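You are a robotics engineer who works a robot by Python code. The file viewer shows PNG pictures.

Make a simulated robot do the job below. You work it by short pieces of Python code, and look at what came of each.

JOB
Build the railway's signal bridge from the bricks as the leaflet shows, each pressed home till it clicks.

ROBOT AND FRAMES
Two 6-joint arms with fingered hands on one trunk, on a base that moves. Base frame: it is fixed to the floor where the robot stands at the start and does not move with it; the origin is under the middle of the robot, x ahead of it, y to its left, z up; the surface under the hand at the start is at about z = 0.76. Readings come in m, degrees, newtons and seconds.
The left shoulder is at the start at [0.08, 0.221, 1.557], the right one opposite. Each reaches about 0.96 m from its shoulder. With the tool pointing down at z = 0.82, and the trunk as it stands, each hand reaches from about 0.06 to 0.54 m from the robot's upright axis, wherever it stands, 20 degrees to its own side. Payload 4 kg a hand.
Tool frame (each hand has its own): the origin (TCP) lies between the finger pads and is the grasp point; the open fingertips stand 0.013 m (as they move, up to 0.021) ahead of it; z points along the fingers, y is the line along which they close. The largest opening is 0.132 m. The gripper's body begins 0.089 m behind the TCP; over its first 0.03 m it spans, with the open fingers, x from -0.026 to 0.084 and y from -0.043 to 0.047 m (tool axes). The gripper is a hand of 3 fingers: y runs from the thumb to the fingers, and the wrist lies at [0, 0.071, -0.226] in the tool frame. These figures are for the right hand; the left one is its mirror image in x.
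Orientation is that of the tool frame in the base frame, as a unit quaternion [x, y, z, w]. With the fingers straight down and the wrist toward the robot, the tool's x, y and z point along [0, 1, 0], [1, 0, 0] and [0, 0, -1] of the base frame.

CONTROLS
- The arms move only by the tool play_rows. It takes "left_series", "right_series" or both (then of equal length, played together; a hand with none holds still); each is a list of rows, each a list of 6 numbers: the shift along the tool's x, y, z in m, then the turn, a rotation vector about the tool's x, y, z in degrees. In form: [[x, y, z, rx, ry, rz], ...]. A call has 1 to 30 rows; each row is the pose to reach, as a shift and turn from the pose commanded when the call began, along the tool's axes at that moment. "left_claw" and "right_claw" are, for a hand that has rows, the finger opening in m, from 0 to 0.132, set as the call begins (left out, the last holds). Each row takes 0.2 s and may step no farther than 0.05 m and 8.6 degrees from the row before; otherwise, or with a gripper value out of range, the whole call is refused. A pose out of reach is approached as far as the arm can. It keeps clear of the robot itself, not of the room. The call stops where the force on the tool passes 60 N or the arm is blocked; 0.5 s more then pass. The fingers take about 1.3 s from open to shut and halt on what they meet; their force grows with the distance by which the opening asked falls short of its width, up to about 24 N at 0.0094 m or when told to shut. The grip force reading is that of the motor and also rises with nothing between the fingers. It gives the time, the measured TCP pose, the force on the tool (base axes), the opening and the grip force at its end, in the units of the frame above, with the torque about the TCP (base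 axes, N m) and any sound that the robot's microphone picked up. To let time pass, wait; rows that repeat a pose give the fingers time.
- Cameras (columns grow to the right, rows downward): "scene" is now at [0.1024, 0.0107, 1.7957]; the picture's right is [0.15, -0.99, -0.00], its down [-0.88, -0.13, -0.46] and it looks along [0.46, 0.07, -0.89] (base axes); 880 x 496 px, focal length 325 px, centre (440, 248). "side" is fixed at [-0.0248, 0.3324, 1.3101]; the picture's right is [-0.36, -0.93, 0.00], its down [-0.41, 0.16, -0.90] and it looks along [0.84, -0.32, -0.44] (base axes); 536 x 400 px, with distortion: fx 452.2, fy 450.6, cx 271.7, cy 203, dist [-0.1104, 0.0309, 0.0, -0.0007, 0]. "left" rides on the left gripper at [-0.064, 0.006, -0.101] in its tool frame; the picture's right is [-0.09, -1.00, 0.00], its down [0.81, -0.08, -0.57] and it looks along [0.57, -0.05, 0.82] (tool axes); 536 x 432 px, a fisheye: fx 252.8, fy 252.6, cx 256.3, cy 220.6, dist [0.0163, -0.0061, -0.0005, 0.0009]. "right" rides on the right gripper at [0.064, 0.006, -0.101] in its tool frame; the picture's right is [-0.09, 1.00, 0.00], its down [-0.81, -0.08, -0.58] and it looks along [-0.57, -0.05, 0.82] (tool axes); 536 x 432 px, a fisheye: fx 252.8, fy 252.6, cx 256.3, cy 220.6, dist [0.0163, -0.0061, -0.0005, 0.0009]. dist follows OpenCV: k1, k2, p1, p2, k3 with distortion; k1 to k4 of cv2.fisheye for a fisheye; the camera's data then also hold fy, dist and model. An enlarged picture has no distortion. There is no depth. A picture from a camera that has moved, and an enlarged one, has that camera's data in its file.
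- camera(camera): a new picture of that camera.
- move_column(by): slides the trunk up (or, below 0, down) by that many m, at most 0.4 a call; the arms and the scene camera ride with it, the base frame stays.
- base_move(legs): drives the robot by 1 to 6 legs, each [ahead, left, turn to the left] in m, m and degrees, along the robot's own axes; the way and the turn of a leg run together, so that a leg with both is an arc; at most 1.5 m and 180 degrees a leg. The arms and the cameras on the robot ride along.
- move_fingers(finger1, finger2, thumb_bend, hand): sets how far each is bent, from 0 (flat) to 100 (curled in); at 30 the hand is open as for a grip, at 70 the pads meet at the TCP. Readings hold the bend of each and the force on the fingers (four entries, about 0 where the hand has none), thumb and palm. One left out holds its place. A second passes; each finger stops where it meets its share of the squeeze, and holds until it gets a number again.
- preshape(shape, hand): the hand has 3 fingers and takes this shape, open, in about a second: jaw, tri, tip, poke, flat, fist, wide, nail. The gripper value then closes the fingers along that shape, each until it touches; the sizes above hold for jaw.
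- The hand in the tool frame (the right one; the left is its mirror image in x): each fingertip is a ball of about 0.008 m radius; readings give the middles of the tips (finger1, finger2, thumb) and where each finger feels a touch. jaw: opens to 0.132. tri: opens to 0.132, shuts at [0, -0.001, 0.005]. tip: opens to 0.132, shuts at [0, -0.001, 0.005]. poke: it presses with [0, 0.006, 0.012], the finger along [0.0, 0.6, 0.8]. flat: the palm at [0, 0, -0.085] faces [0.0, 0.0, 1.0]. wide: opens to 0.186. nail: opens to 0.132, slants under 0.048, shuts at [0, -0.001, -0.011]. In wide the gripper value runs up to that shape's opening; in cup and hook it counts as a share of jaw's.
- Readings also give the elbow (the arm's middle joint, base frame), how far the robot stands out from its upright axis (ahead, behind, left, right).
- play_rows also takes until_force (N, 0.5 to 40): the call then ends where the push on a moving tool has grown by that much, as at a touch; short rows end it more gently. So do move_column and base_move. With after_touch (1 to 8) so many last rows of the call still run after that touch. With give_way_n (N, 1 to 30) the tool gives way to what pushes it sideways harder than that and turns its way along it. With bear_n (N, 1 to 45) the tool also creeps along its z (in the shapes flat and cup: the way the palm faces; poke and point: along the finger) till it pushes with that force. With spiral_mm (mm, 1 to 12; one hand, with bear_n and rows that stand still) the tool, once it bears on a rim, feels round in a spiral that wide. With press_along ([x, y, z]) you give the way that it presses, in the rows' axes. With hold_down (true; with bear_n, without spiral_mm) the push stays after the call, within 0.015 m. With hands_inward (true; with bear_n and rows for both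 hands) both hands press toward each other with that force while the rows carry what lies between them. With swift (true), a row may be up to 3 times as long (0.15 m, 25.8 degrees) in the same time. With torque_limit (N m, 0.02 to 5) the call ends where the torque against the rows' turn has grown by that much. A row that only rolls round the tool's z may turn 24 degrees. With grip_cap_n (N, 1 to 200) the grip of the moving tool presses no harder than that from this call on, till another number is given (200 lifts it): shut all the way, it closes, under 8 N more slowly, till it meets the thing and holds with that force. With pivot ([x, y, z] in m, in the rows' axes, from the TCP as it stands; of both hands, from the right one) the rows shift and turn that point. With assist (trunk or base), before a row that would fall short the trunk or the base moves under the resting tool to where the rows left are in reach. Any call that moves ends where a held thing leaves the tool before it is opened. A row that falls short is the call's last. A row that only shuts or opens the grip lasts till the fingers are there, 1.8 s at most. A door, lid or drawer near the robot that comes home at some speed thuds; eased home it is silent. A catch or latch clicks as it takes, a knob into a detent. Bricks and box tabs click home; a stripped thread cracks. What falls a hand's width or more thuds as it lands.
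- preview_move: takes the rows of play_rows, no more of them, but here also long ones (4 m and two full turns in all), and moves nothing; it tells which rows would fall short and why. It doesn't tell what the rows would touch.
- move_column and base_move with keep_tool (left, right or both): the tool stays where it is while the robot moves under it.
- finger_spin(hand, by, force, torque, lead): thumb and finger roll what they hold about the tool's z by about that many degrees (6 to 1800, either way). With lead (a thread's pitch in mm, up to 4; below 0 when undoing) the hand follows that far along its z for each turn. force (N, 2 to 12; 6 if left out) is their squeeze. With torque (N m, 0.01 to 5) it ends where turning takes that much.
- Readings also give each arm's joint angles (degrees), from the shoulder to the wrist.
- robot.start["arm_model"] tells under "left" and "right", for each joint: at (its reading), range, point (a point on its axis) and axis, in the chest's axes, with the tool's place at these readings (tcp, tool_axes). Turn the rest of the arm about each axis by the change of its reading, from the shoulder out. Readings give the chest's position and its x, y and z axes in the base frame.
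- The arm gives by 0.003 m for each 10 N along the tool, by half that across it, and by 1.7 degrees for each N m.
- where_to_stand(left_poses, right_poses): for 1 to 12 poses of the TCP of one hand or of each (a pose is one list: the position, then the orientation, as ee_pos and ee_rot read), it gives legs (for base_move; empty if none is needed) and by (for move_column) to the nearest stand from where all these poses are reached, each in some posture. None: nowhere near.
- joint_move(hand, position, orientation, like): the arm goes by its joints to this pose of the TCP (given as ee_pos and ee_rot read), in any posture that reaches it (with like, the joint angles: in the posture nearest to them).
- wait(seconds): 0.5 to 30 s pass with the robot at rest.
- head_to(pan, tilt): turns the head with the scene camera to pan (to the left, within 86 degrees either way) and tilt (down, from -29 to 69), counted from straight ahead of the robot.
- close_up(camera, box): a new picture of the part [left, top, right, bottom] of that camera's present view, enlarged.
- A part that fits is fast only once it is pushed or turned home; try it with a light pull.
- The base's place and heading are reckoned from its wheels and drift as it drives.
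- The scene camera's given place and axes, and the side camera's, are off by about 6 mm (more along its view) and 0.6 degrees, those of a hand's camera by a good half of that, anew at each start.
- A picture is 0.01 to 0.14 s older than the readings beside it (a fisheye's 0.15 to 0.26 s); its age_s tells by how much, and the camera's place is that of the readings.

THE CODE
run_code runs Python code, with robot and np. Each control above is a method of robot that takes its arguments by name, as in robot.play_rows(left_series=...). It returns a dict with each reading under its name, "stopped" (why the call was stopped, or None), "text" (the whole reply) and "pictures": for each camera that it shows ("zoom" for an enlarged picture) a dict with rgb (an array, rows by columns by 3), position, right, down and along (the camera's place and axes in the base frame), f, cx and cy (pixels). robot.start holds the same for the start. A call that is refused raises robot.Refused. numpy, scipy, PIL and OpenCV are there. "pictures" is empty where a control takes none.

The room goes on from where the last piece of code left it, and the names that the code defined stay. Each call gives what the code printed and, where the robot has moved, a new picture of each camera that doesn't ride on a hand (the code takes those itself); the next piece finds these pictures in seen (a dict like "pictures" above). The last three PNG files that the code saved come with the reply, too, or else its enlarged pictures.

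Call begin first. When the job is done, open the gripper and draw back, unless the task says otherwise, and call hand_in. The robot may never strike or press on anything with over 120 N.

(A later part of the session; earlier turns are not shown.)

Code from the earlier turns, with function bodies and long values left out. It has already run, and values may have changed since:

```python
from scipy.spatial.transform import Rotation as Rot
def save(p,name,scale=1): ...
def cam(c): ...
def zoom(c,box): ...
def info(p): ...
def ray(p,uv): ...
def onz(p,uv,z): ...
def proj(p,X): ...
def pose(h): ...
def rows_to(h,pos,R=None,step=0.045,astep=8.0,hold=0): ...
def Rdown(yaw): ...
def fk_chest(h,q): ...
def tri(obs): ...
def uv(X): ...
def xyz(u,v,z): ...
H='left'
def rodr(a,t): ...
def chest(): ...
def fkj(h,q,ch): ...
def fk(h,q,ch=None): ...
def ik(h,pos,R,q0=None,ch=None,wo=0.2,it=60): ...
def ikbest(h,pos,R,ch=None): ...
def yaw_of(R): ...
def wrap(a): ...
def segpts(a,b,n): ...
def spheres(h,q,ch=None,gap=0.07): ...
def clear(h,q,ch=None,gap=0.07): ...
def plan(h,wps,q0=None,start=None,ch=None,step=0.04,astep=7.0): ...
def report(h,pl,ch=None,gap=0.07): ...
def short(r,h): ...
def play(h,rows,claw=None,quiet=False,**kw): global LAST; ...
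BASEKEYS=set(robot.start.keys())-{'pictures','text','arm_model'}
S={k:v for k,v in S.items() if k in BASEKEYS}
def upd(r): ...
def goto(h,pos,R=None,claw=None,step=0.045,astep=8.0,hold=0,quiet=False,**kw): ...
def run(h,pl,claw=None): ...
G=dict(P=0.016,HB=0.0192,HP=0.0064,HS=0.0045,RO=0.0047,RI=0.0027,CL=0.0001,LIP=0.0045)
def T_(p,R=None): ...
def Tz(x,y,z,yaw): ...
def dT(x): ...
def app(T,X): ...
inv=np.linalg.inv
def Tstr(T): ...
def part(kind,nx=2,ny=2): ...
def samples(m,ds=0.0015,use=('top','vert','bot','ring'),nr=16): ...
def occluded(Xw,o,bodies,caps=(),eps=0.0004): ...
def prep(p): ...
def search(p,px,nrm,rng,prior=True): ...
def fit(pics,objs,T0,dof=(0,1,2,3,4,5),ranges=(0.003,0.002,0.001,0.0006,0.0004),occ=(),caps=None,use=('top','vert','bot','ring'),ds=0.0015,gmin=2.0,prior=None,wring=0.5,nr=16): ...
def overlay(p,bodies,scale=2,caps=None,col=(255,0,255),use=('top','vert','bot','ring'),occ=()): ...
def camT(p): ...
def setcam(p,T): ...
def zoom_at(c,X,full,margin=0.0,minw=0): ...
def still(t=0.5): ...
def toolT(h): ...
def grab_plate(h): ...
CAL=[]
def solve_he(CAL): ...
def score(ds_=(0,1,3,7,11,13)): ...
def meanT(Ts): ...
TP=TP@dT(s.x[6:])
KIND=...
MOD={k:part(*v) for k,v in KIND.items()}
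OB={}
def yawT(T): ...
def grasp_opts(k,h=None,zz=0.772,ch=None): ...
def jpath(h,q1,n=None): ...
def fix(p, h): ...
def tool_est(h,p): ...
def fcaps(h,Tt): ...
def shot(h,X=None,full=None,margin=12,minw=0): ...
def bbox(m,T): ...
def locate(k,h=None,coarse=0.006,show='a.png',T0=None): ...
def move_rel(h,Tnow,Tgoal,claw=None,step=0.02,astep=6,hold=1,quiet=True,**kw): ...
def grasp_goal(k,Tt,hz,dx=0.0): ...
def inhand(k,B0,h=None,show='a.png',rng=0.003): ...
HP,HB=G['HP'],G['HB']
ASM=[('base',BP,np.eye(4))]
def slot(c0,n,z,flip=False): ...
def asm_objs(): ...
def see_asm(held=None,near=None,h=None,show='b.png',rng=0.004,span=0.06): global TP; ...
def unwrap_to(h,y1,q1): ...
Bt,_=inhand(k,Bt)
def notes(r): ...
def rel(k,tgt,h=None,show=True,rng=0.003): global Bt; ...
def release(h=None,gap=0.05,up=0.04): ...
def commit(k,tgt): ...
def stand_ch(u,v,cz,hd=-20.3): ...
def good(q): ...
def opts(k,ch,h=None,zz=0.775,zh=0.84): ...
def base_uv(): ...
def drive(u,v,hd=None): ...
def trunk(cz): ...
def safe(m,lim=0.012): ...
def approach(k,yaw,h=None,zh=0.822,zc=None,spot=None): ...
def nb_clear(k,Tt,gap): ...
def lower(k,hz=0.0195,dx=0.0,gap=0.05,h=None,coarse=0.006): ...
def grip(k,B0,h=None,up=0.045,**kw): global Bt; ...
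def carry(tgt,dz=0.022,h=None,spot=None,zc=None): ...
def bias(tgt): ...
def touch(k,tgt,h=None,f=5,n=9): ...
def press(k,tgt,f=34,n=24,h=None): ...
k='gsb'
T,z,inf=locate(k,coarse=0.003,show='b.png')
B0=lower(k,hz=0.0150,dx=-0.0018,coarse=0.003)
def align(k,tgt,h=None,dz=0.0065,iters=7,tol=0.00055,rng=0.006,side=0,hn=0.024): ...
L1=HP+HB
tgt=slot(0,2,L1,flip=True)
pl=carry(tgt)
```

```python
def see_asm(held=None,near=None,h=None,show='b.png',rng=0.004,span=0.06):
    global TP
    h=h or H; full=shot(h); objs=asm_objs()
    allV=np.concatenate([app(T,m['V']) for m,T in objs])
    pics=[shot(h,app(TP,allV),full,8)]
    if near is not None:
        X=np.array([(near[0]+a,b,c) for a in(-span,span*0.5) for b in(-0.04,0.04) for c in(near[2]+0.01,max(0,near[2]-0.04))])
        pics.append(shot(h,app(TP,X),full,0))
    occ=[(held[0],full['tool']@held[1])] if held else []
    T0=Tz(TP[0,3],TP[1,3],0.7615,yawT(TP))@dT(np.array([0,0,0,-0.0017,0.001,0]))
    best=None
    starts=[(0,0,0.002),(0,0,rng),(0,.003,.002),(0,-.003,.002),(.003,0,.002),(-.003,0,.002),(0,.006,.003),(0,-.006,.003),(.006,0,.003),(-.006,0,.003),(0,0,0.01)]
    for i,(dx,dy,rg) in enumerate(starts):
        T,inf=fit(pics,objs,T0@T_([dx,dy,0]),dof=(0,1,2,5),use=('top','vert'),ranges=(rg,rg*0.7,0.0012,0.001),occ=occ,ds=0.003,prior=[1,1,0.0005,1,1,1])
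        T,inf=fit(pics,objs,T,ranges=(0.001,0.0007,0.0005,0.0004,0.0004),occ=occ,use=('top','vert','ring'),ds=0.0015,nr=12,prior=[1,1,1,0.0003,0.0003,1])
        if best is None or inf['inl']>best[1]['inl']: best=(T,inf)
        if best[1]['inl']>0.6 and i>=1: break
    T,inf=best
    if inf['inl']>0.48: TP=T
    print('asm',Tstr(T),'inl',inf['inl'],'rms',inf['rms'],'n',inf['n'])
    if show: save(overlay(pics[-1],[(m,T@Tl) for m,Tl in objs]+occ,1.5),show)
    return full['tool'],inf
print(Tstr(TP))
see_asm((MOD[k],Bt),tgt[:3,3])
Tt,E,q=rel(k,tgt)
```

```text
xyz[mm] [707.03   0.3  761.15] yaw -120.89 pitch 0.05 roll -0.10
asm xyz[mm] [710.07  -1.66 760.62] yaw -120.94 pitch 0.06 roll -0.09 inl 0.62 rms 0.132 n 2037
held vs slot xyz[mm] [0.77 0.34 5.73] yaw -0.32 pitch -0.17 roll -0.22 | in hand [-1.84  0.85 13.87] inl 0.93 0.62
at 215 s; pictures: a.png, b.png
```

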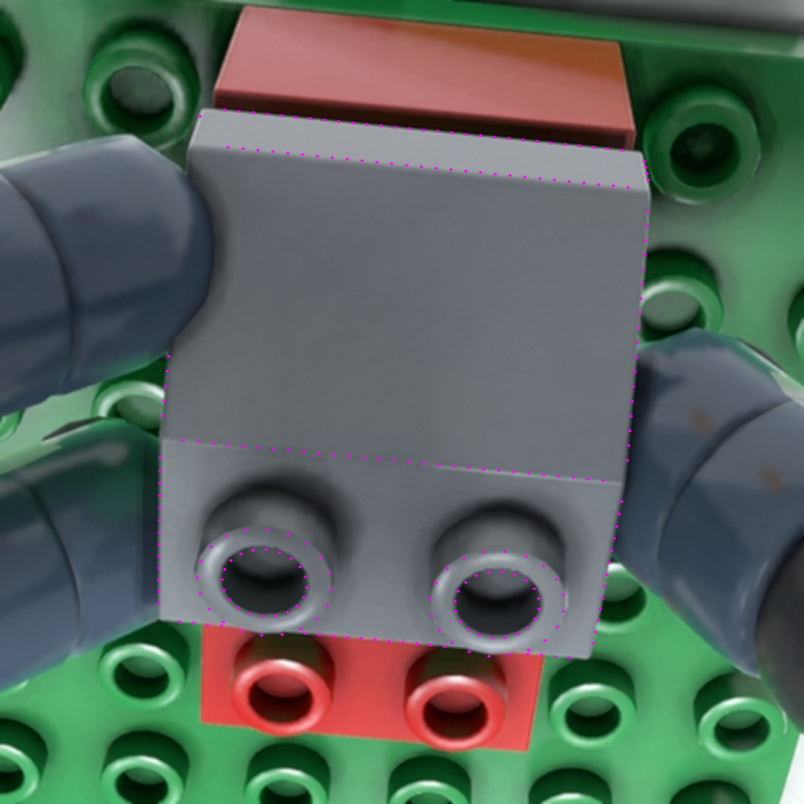

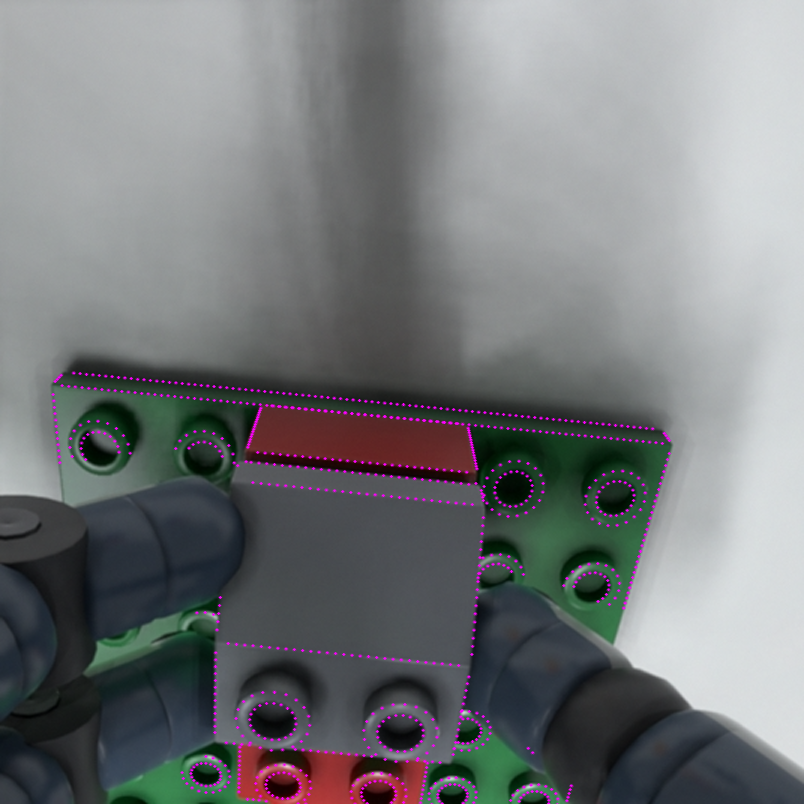

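```python
def engaged(E): return E[2,3]<0.0040 and np.hypot(E[0,3],E[1,3])<0.0011
E=align(k,tgt); E=touch(k,tgt)
if engaged(E): c,E=press(k,tgt,f=26,n=20)
```

```text
held vs slot xyz[mm] [0.77 0.34 5.73] yaw -0.32 pitch -0.18 roll -0.23 | in hand [-1.84  0.85 13.87] inl 0.93 0.62
held vs slot xyz[mm] [-0.03  0.29  6.37] yaw -0.31 pitch -0.12 roll -0.33 | in hand [-1.85  0.82 13.87] inl 0.94 0.61
left t=217.8 pos [0.7489 0.0645 0.8041] yaw 148.82 F [-1.2, 0.7, 2.1] gap 0.0283 grip 23.7 stopped: stopped in row 6 (left hand): the force on the tool changed by as much as was asked; the commanded pose now lies on the row's line, as far along as the tool got
   >> stopped in row 6 (left hand): the force on the tool changed by as much as was asked; the commanded pose now lies on the row's line, as far along as the tool got
held vs slot xyz[mm] [-0.02  1.09  4.21] yaw -0.19 pitch -0.01 roll -0.20 | in hand [-1.84  0.75 13.71] inl 0.93 0.65
at 218 s; pictures: scene, side, a.png, b.png
```

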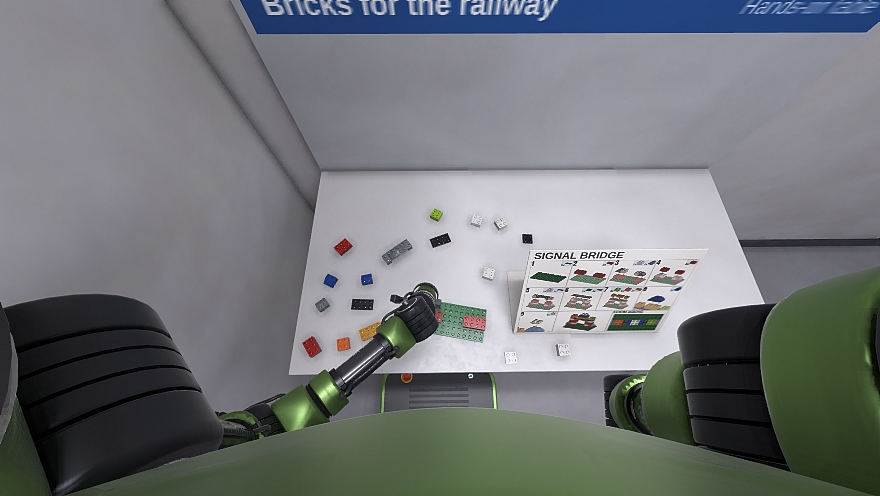

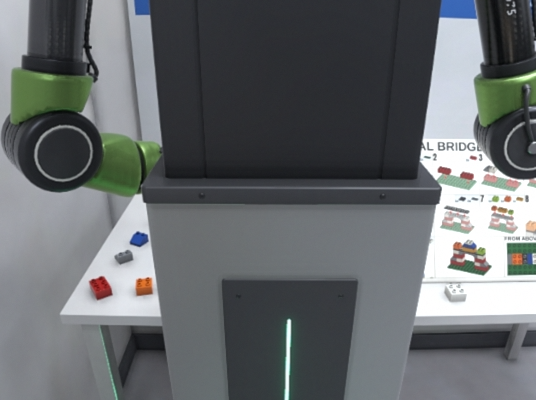

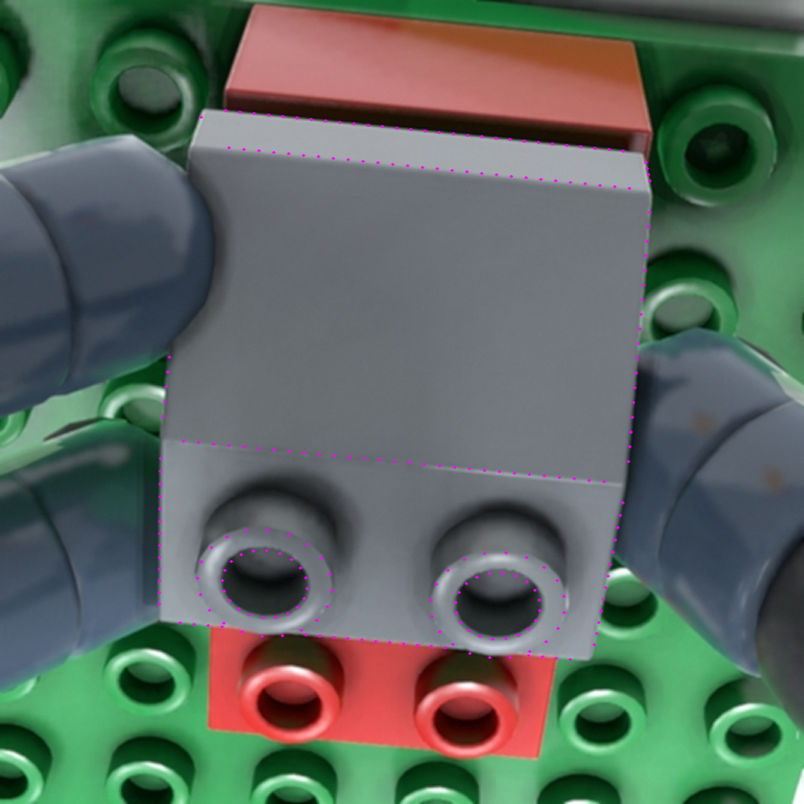

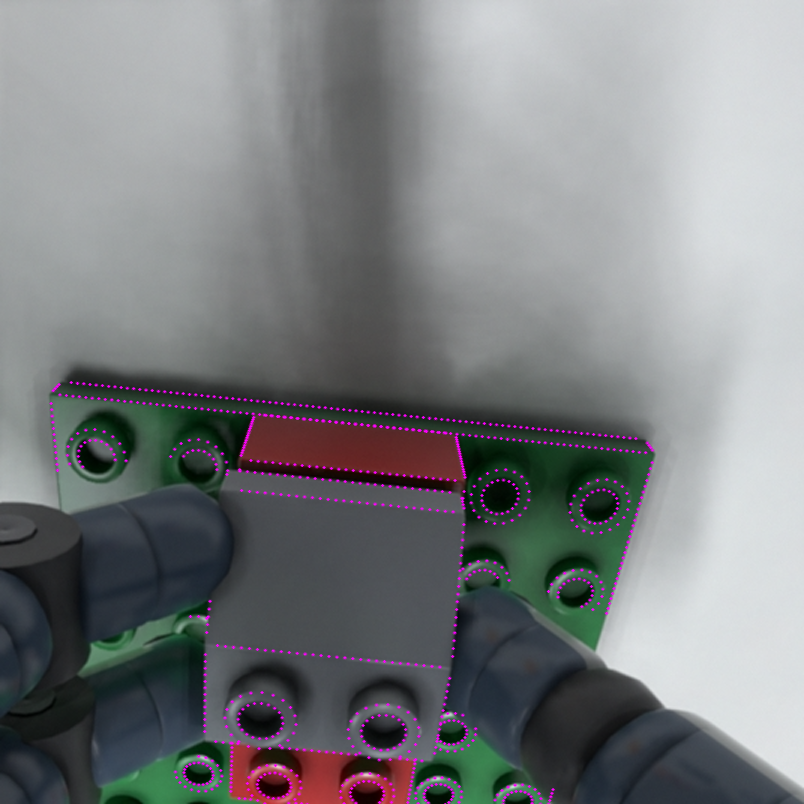

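```python
def notes(r):
    for l in r['text'].split('\n'):
        k=l.split(':')[0]
        if k in BASEKEYS or 'joints allow' in l or 'mean force' in l or k.endswith('_touch') or l.startswith('stopped in row'): continue
        print('   >>',l)
def short(r,h):
    st=r['stopped']
    if st and 'as much as was asked' in st: st=st.split(' (')[0]+' (force)'
    print(h,'t=%.1f'%r['time_s'],'pos',np.array(r[h+'_ee_pos']),'yaw %.2f'%yaw_of(Rot.from_quat(r[h+'_ee_rot'])),'F',r[h+'_ft_force'],'gap',r[h+'_finger_gap'],'grip',r[h+'_gripper_force'],'stopped:',st)
def engaged(E): return E[2,3]<0.0038 and np.hypot(E[0,3],E[1,3])<0.0009
def seat(k,tgt,h=None,tries=7,side=0,f=4):
    h=h or H
    Tt,E,q=rel(k,tgt,h)
    for i in range(tries):
        if q<0.48: raise RuntimeError('poor fit')
        if engaged(E): return True
        W=TP@T_([side*0.0001,0,0])@bias(tgt); Eb=inv(W)@Tt@Bt
        d=Tt[:3,:3].T@(W[:3,:3]@np.array([-Eb[0,3],-Eb[1,3],0])); dn=Tt[:3,:3].T@np.array([0,0,-1.])
        contact=E[2,3]<0.0052 and abs(S[h+'_ft_force'][2])>0.9
        rows=[]
        if contact: rows+=[np.r_[-dn*0.0018,0,0,0],np.r_[d-dn*0.0018,0,0,0],np.r_[d-dn*0.0018,0,0,0]]; z0=-0.0018
        else: rows+=[np.r_[d,0,0,0]]*2; z0=0
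        depth=E[2,3]+0.001
        rows+=[np.r_[d+dn*zz,0,0,0] for zz in np.arange(z0+0.001,depth+0.001,0.001)]
        if contact: play(h,rows[:3],quiet=True); rows=[x-rows[2] for x in rows[3:]]
        r=play(h,rows,until_force=f,quiet=True); still()
        Tt,E,q=rel(k,tgt,h)
    return engaged(E)
if seat(k,tgt): c,E=press(k,tgt,f=26,n=20)
```

```text
held vs slot xyz[mm] [-0.03  1.08  4.19] yaw -0.20 pitch 0.03 roll -0.20 | in hand [-1.84  0.75 13.71] inl 0.94 0.64
left t=220.8 pos [0.7503 0.0636 0.8045] yaw 148.82 F [0.3, 0.0, 1.1] gap 0.0281 grip 24.2 stopped: stopped in row 7 (force)
held vs slot xyz[mm] [-0.11  0.1   3.11] yaw 0.12 pitch -0.29 roll 0.15 | in hand [-1.88  0.59 13.76] inl 0.91 0.64
left t=225.2 pos [0.7515 0.0623 0.7987] yaw 148.82 F [0.8, -0.4, 3.2] gap 0.0287 grip 24.1 stopped: stopped in row 17 (force)
   >> heard: click
CLICK [0.6, -0.6, 2.6]
held vs slot xyz[mm] [-0.32 -0.01 -0.27] yaw 0.09 pitch 0.18 roll -0.42 | in hand [-1.74  1.45 13.31] inl 0.95 0.63
at 226 s; pictures: scene, side, a.png, b.png
```

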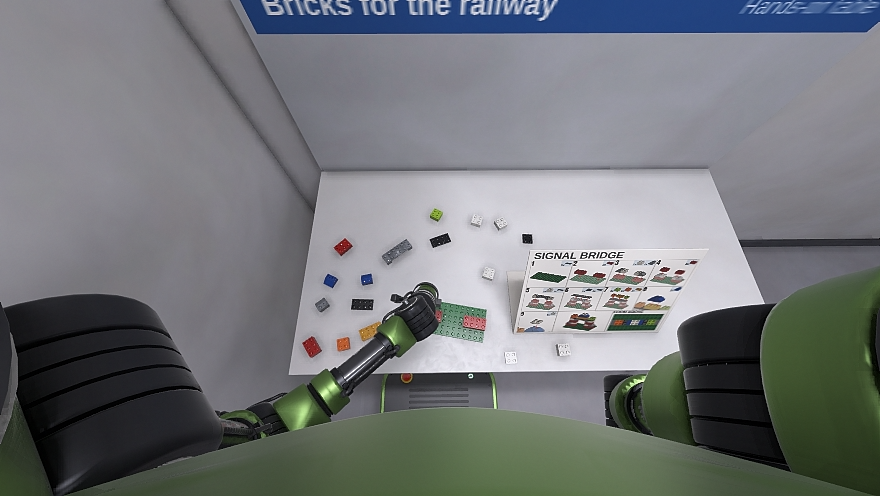

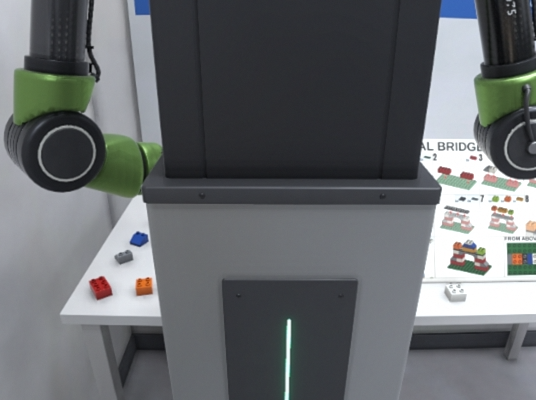

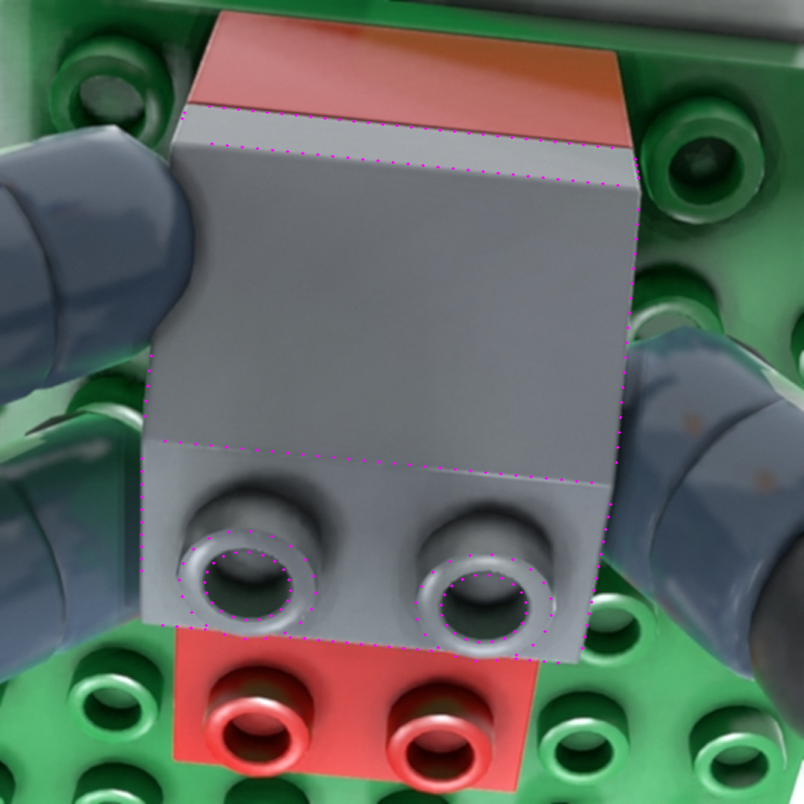

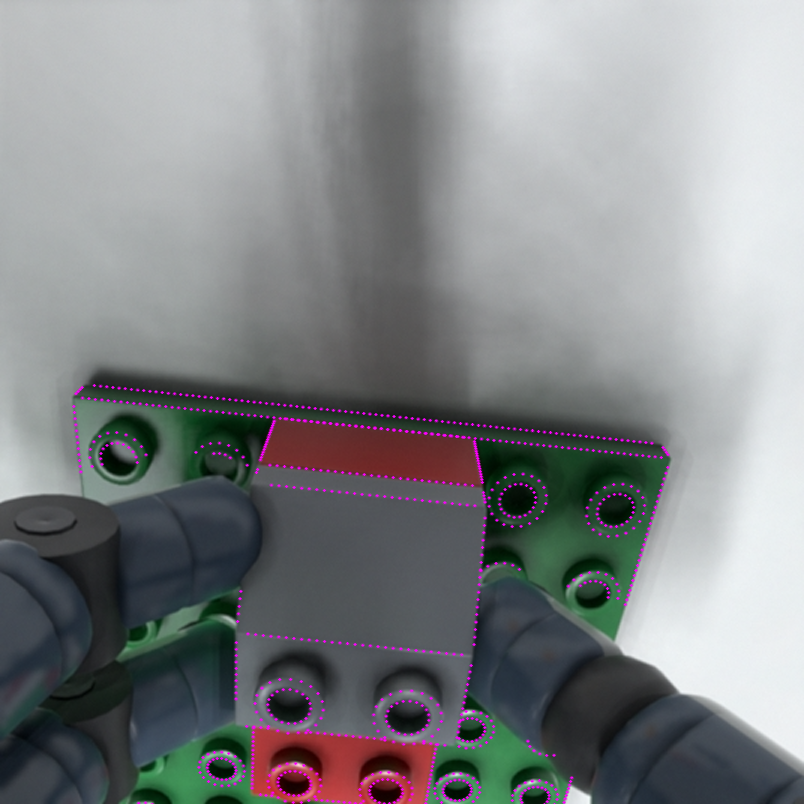

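```python
release(); commit(k,tgt)
k='gsa'; pl=approach(k,-71); run(H,pl,claw=0.05); still()
B0=lower(k,hz=0.0150,dx=-0.0018,coarse=0.008)
```

```text
plan n=23 tilt 0 dqmax 7 end err 0.0000 q [15, -9, 0, 93, -36, -101, -67] {'leaf': (0.204, 'wrist'), 'wall': (0.149, 'wrist'), 'back': (0.377, 'fore'), 'struct': (0.037, 'finger'), 'table': (0.047, 'finger')}
dyaw 140 safe True
left t=234.1 pos [0.8932 0.3509 0.8246] yaw -70.77 F [0.4, -0.1, 0.5] gap 0.0498 grip 0.1 stopped: None
locate gsa xyz[mm] [890.68 343.36 760.49] yaw 18.06 pitch 0.00 roll 0.00 inl 0.77 rms 0.092 | in tool xyz[mm] [-5.52  7.59 63.76] yaw 1.21 pitch 0.04 roll -179.99
neighbour (0.0107, 'bsa')
locate gsa xyz[mm] [890.02 342.5  762.08] yaw 18.16 pitch 0.00 roll 0.00 inl 0.87 rms 0.103 | in tool xyz[mm] [ 3.84  0.3  35.1 ] yaw -0.02 pitch -0.06 roll 179.88
locate gsa xyz[mm] [891.02 342.6  760.8 ] yaw 18.33 pitch 0.00 roll 0.00 inl 0.84 rms 0.097 | in tool xyz[mm] [ 1.86 -1.06 14.88] yaw -0.08 pitch 0.02 roll 179.92
at 238 s; pictures: scene, side, a.png, b.png
```

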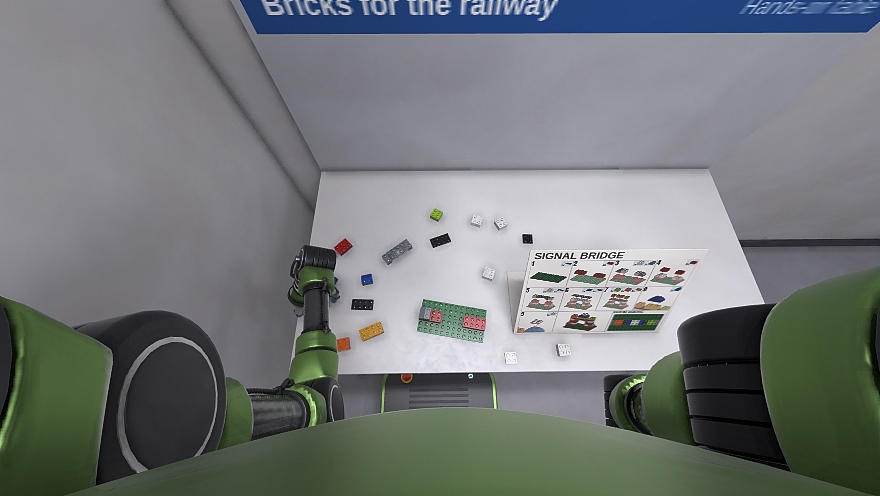

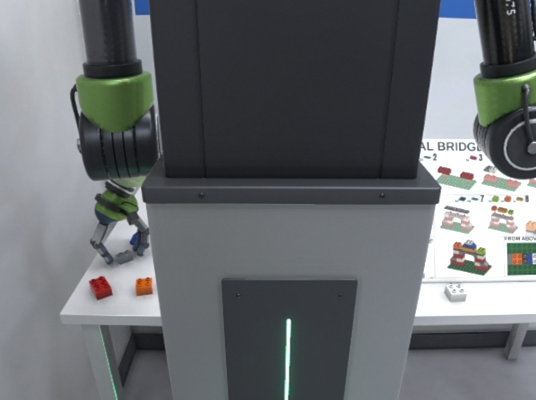

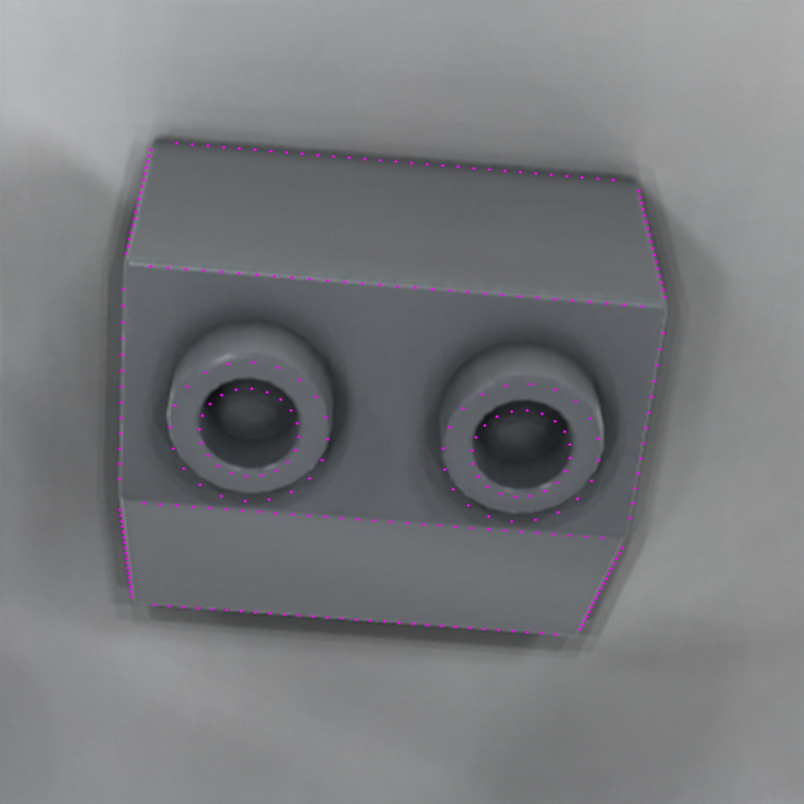

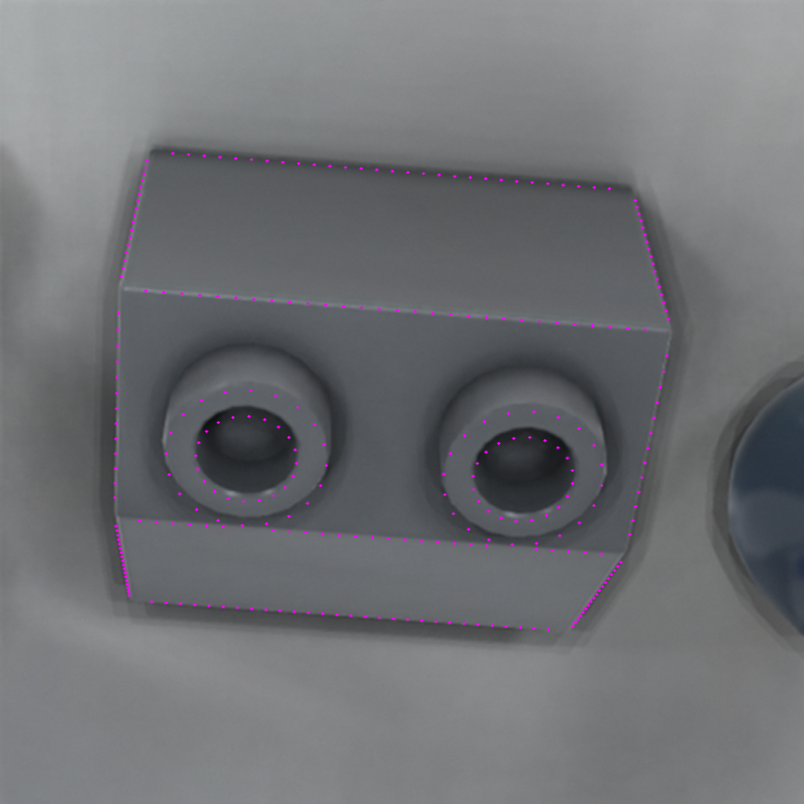

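```python
full=shot(H); zc_=shot(H,bbox(MOD[k],OB[k]),full,10)
G0=dict(G)
for cl in(0.0001,0.0002,0.0003):
  for hs in(0.0036,0.004,0.0044):
    G['CL']=cl;G['HS']=hs; m=part('slope',2)
    T2,inf=fit(zc_,m,OB[k],dof=(0,1,2,5),ranges=(0.001,0.0006,0.0004,0.0004,0.0003),use=('top','vert','ring'),ds=0.001,nr=32,wring=1); print(cl,hs,inf['inl'],inf['rms'],Tstr(inv(zc_['tool'])@T2))
G.update(G0)
```

```text
0.0001 0.0036 0.99 0.078 xyz[mm] [ 1.75 -1.09 14.6 ] yaw -0.06 pitch 0.02 roll 179.92
0.0001 0.004 0.99 0.08 xyz[mm] [ 1.55 -1.08 14.57] yaw -0.02 pitch 0.02 roll 179.92
0.0001 0.0044 0.97 0.119 xyz[mm] [ 1.53 -1.09 14.67] yaw -0.14 pitch 0.02 roll 179.92
0.0002 0.0036 1.0 0.075 xyz[mm] [ 1.34 -1.05 13.98] yaw -0.05 pitch 0.02 roll 179.92
0.0002 0.004 0.99 0.085 xyz[mm] [ 1.19 -1.04 14.04] yaw -0.00 pitch 0.02 roll 179.92
0.0002 0.0044 0.97 0.118 xyz[mm] [ 1.12 -1.05 14.09] yaw -0.14 pitch 0.02 roll 179.92
0.0003 0.0036 1.0 0.08 xyz[mm] [ 0.96 -1.02 13.39] yaw -0.05 pitch 0.02 roll 179.92
0.0003 0.004 0.99 0.091 xyz[mm] [ 0.87 -1.   13.53] yaw -0.00 pitch 0.02 roll 179.92
0.0003 0.0044 0.91 0.104 xyz[mm] [ 0.73 -1.   13.51] yaw -0.09 pitch 0.02 roll 179.92
at 238 s; pictures: 539_zoom.png
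```

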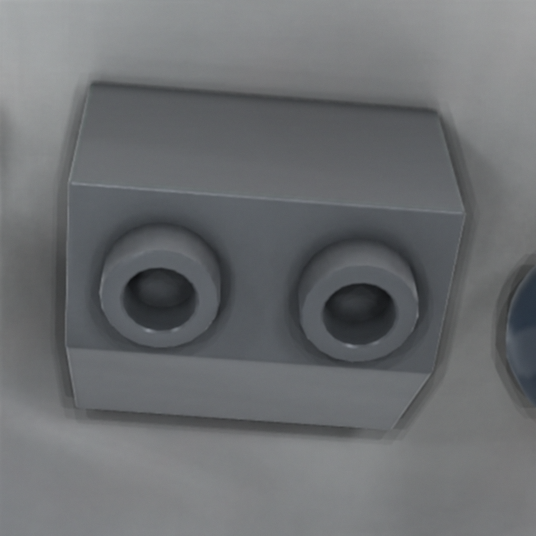

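```python
def score2(ds_=(0,1,3,7,11,12,13,14)):
    o=[]; m=part('plate',12,6)
    for i in ds_:
        d=CAL[i]; T2,inf=fit(d['pics'][1:],m,d['TP'],use=('top','ring'),ranges=(0.0007,0.0005,0.0004),ds=0.002,nr=12,wring=1)
        o.append([inf['inl'],inf['rms']])
    return np.mean(o,0)
for cl in(0.0001,0.0002):
  for hs in(0.0034,0.0038,0.0042,0.0046,0.005):
    G['CL']=cl;G['HS']=hs; print(cl,hs,score2())
G.update(G0)
```

```text
0.0001 0.0034 [0.7837 0.1106]
0.0001 0.0038 [0.8337 0.115 ]
0.0001 0.0042 [0.8738 0.1099]
0.0001 0.0046 [0.88   0.1041]
0.0001 0.005 [0.8738 0.1055]
0.0002 0.0034 [0.82   0.1141]
0.0002 0.0038 [0.8675 0.1135]
0.0002 0.0042 [0.8825 0.104 ]
0.0002 0.0046 [0.8812 0.1039]
0.0002 0.005 [0.8625 0.1077]
at 238 s; pictures: none, as the robot has not moved
```

```python
G['CL']=0.0002;G['HS']=0.0043; BIAS=np.array([0.0,0,0])
MOD={kk:part(*v) for kk,v in KIND.items()}; BP=part('plate',12,6)
ASM=[(n,BP if n=='base' else MOD[n],T) for n,m,T in ASM]
grip(k,B0)
tgt=slot(10,2,L1)
pl=carry(tgt); run(H,pl); still()
E=align(k,tgt)
if seat(k,tgt): c,E=press(k,tgt,f=26,n=20)
```

```text
left t=239.8 pos [0.8901 0.3388 0.7771] yaw -71.81 F [-0.6, -0.9, 0.4] gap 0.0289 grip 24.2 stopped: None
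left t=241.0 pos [0.8872 0.3387 0.8201] yaw -71.94 F [0.2, -0.4, -0.1] gap 0.0289 grip 24.5 stopped: None
in hand xyz[mm] [ 1.52  0.97 13.27] yaw 0.45 pitch 0.68 roll -178.14 inl 0.97 rms 0.055 sd [0.15 0.11 0.22 0.3  0.17 0.24]
plan n=23 tilt 0 dqmax 6 end err 0.0000 q [-69, -4, 0, 92, -36, -68, -113] {'leaf': (0.074, 'wrist'), 'wall': (0.161, 'wrist'), 'back': (0.378, 'fore'), 'struct': (0.019, 'finger'), 'table': (0.068, 'finger')}
dyaw -139 safe True
left t=246.7 pos [ 0.6686 -0.0687  0.8242] yaw 148.93 F [0.3, -0.1, 0.0] gap 0.0276 grip 24.1 stopped: None
held vs slot xyz[mm] [-0.51 -0.62 24.15] yaw -0.07 pitch 0.04 roll -1.91 | in hand [ 1.43  0.27 13.2 ] inl 0.97 0.8
held vs slot xyz[mm] [-1.39  1.72  9.92] yaw -0.05 pitch -0.01 roll 0.19 | in hand [ 1.44  0.27 13.18] inl 0.96 0.82
held vs slot xyz[mm] [0.96 0.42 6.19] yaw -0.05 pitch 0.08 roll 0.27 | in hand [ 1.44  0.28 13.18] inl 0.97 0.81
held vs slot xyz[mm] [ 0.79 -0.19  5.67] yaw -0.06 pitch 0.09 roll 0.27 | in hand [ 1.44  0.28 13.18] inl 0.97 0.81
held vs slot xyz[mm] [-0.47  0.18  6.42] yaw -0.08 pitch 0.02 roll 0.17 | in hand [ 1.44  0.27 13.18] inl 0.96 0.81
held vs slot xyz[mm] [-0.47  0.19  6.43] yaw -0.06 pitch 0.03 roll 0.16 | in hand [ 1.44  0.28 13.17] inl 0.97 0.81
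left t=254.4 pos [ 0.67   -0.0685  0.8031] yaw 148.98 F [-1.4, 0.2, 2.7] gap 0.0277 grip 24.1 stopped: stopped in row 8 (force)
held vs slot xyz[mm] [ 0.31 -0.03  3.67] yaw -0.14 pitch -0.16 roll 0.33 | in hand [ 1.53  0.31 13.03] inl 0.96 0.81
left t=259.0 pos [ 0.67   -0.0706  0.7984] yaw 148.92 F [-0.6, 1.1, 4.4] gap 0.0296 grip 23.6 stopped: stopped in row 18 (force)
   >> heard: click
CLICK [0.4, -0.6, 2.8]
held vs slot xyz[mm] [ 0.35 -0.05  0.4 ] yaw -0.13 pitch -0.72 roll 0.18 | in hand [ 1.51  1.43 11.47] inl 0.96 0.83
at 260 s; pictures: scene, side, c.png, a.png, b.png
```

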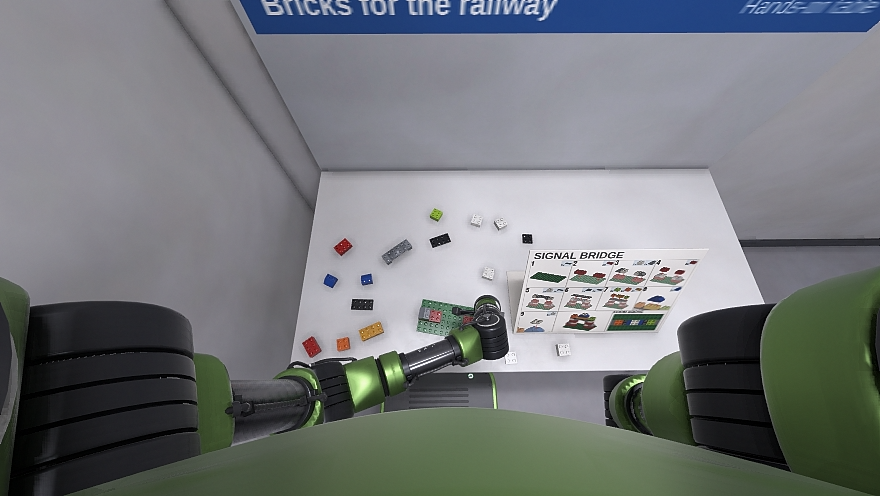

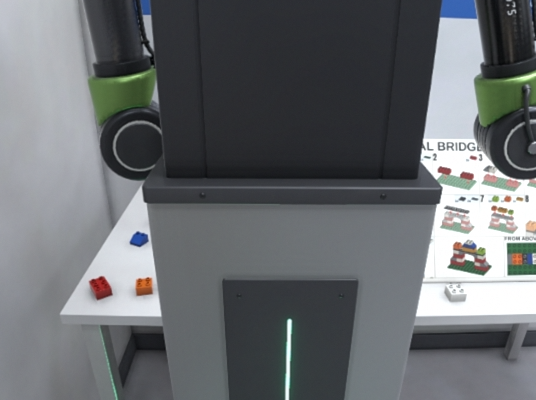

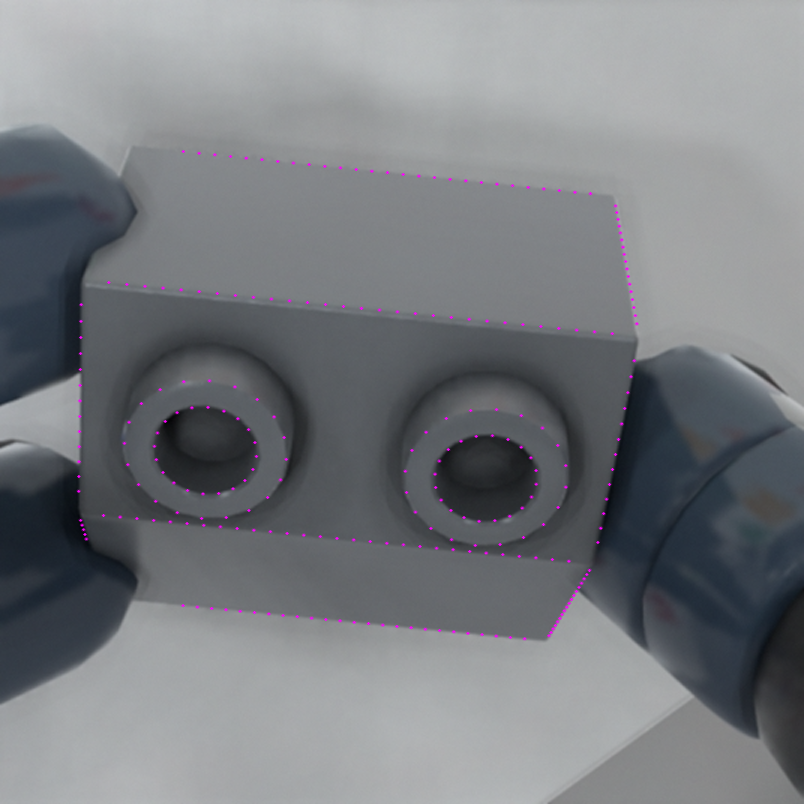

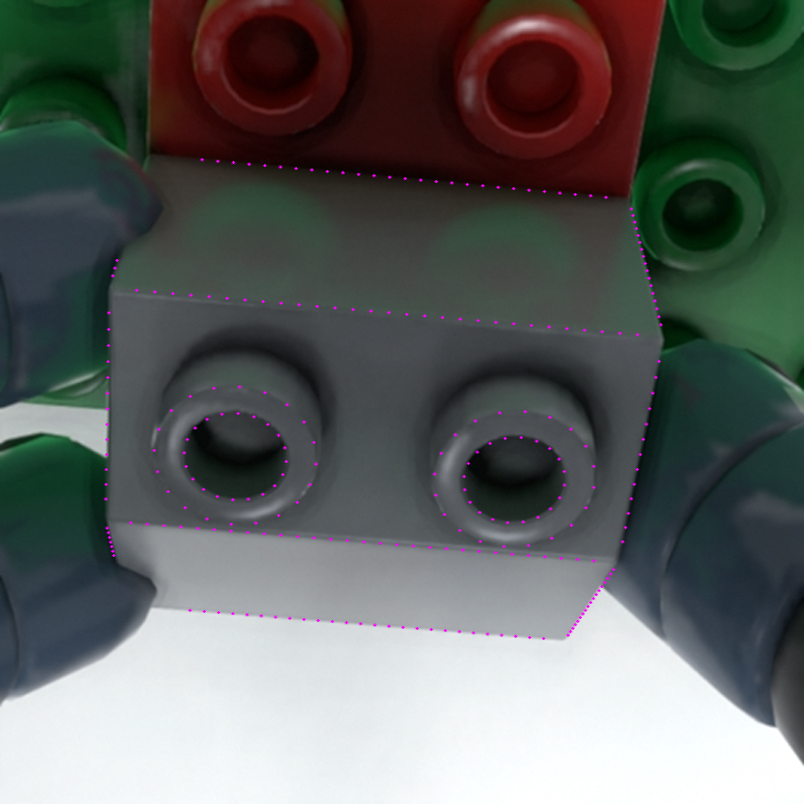

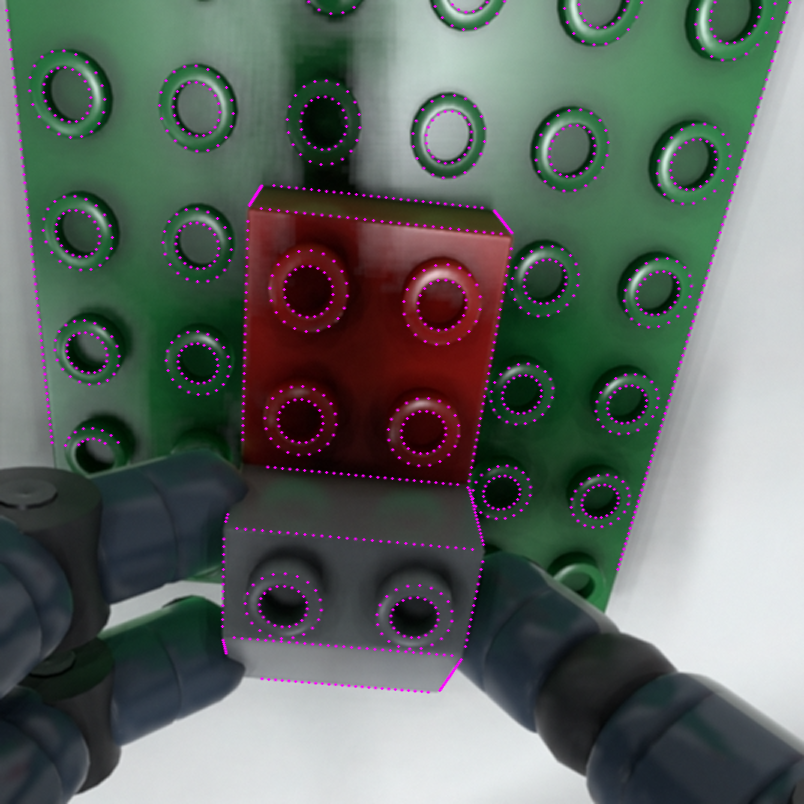

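```python
release(); commit(k,tgt)
_approach=approach
def approach(k,yaw,**kw):
    if KIND[k][0]!='slope':
        per=90 if KIND[k][1]==2 else 180
        n=np.round(wrap(yaw+90-yawT(OB[k]))/per); OB[k]=OB[k]@Tz(0,0,0,n*per)
    return _approach(k,yaw,**kw)
trunk(1.46)
k='w3'; pl=approach(k,49,spot=(0.80,0.33))
run(H,pl[:-6],claw=0.05); still()
save(zoom('scene',[440,200,580,320]),'a.png',1.5); print(clear(H,S['left_joint angles']),uv(pose(H)[0]))
```

```text
chest [0.4568, 0.1339, 1.4599] None
plan n=43 tilt 26 dqmax 8 end err 0.0000 q [-39, 18, 0, 67, 39, -74, 101] {'leaf': (0.015, 'wrist'), 'wall': (0.256, 'upper'), 'back': (0.278, 'fore'), 'struct': (0.011, 'finger'), 'table': (0.047, 'finger')}
dyaw 260 safe False
Traceback (most recent call last):
  File "code55", line 10, in <module>
    k='w3'; pl=approach(k,49,spot=(0.80,0.33))
               ~~~~~~~~^^^^^^^^^^^^^^^^^^^^^^^
  File "code55", line 8, in approach
    return _approach(k,yaw,**kw)
  File "code38", line 22, in approach
    if not safe(m) or pl[-1][3]>1e-3: raise RuntimeError('unsafe plan')
                                      ^^^^^^^^^^^^^^^^^^^^^^^^^^^^^^^^^
RuntimeError: unsafe plan
at 265 s; pictures: scene, side
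```

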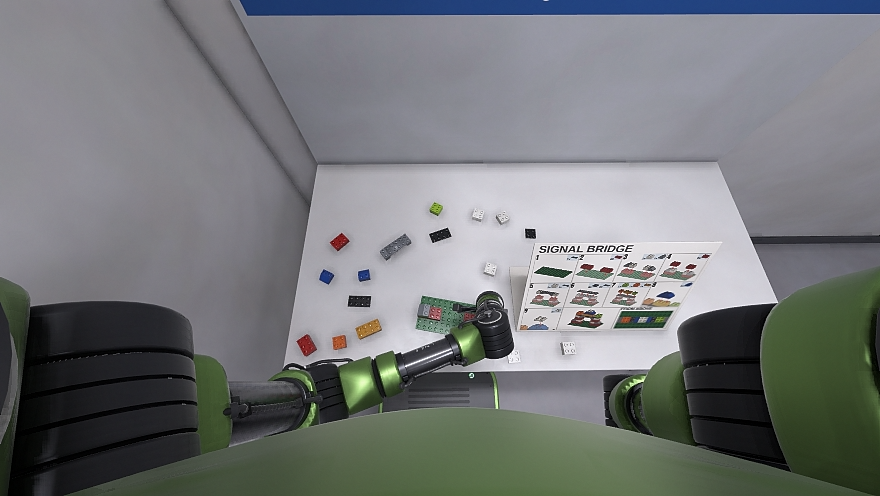

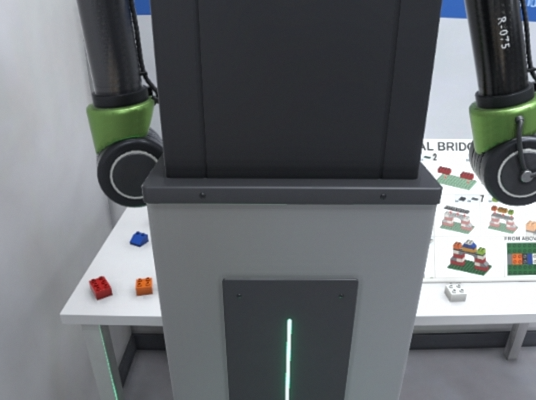

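```python
print(pose(H)[0],S['left_ft_force'],S['left_finger forces'])
def trunk(cz):
    r=upd(robot.move_column(by=float(cz-S['chest position'][2]),keep_tool='left')); notes(r); still(); print('chest',S['chest position'],'hand',pose(H)[0],'right',pose('right')[0],r['stopped'])
play(H,[[0,0,-0.01,0,0,0],[0,0,-0.04,0,0,0],[0,0,-0.06,0,0,0]],quiet=True); still()
see_asm(None,None,show='a.png')
T=OB[k]; y1=yawT(T)-90; print(y1)
p0=pose(H)[0]; sp=xyz(0.80,0.33,0.86); dy=wrap(y1-yaw_of(pose(H)[1]))+360
pl=plan(H,[(sp,dy*0.15),(sp,dy*0.85),(T[:3,3]+xyz(0,0.06,0.055),0),(T[:3,3]+[0,0,0.05],0)]); m=report(H,pl,gap=0.05)
if safe(m):
    run(H,pl[:-2],claw=0.05); still(); save(zoom('scene',[440,200,580,320]),'b.png',1.5); print(clear(H,S['left_joint angles']),uv(pose(H)[0]))
```

```text
[ 0.6676 -0.0685  0.7984] [-0.2, -1.0, -0.8] [0.0, 0.0, 0.1, 0.1, 0.1, 0.0]
asm xyz[mm] [709.13   0.49 762.56] yaw -121.48 pitch 0.06 roll -0.10 inl 0.75 rms 0.119 n 1612
49.09165110386601
plan n=44 tilt 26 dqmax 9 end err 0.0000 q [-39, 18, 0, 65, 40, -73, 100] {'leaf': (0.032, 'wrist'), 'wall': (0.26, 'upper'), 'back': (0.28, 'fore'), 'struct': (0.033, 'finger'), 'table': (0.036, 'finger')}
left t=277.7 pos [ 0.8266 -0.1019  0.8149] yaw 49.14 F [0.4, -0.7, -0.8] gap 0.0496 grip 0.0 stopped: None
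{'leaf': (0.077, 'wrist'), 'wall': (0.266, 'upper'), 'back': (0.293, 'cam'), 'struct': (0.117, 'finger'), 'table': (0.043, 'finger')} [0.8083 0.2009 0.8149]
at 278 s; pictures: scene, side, a.png, b.png
```

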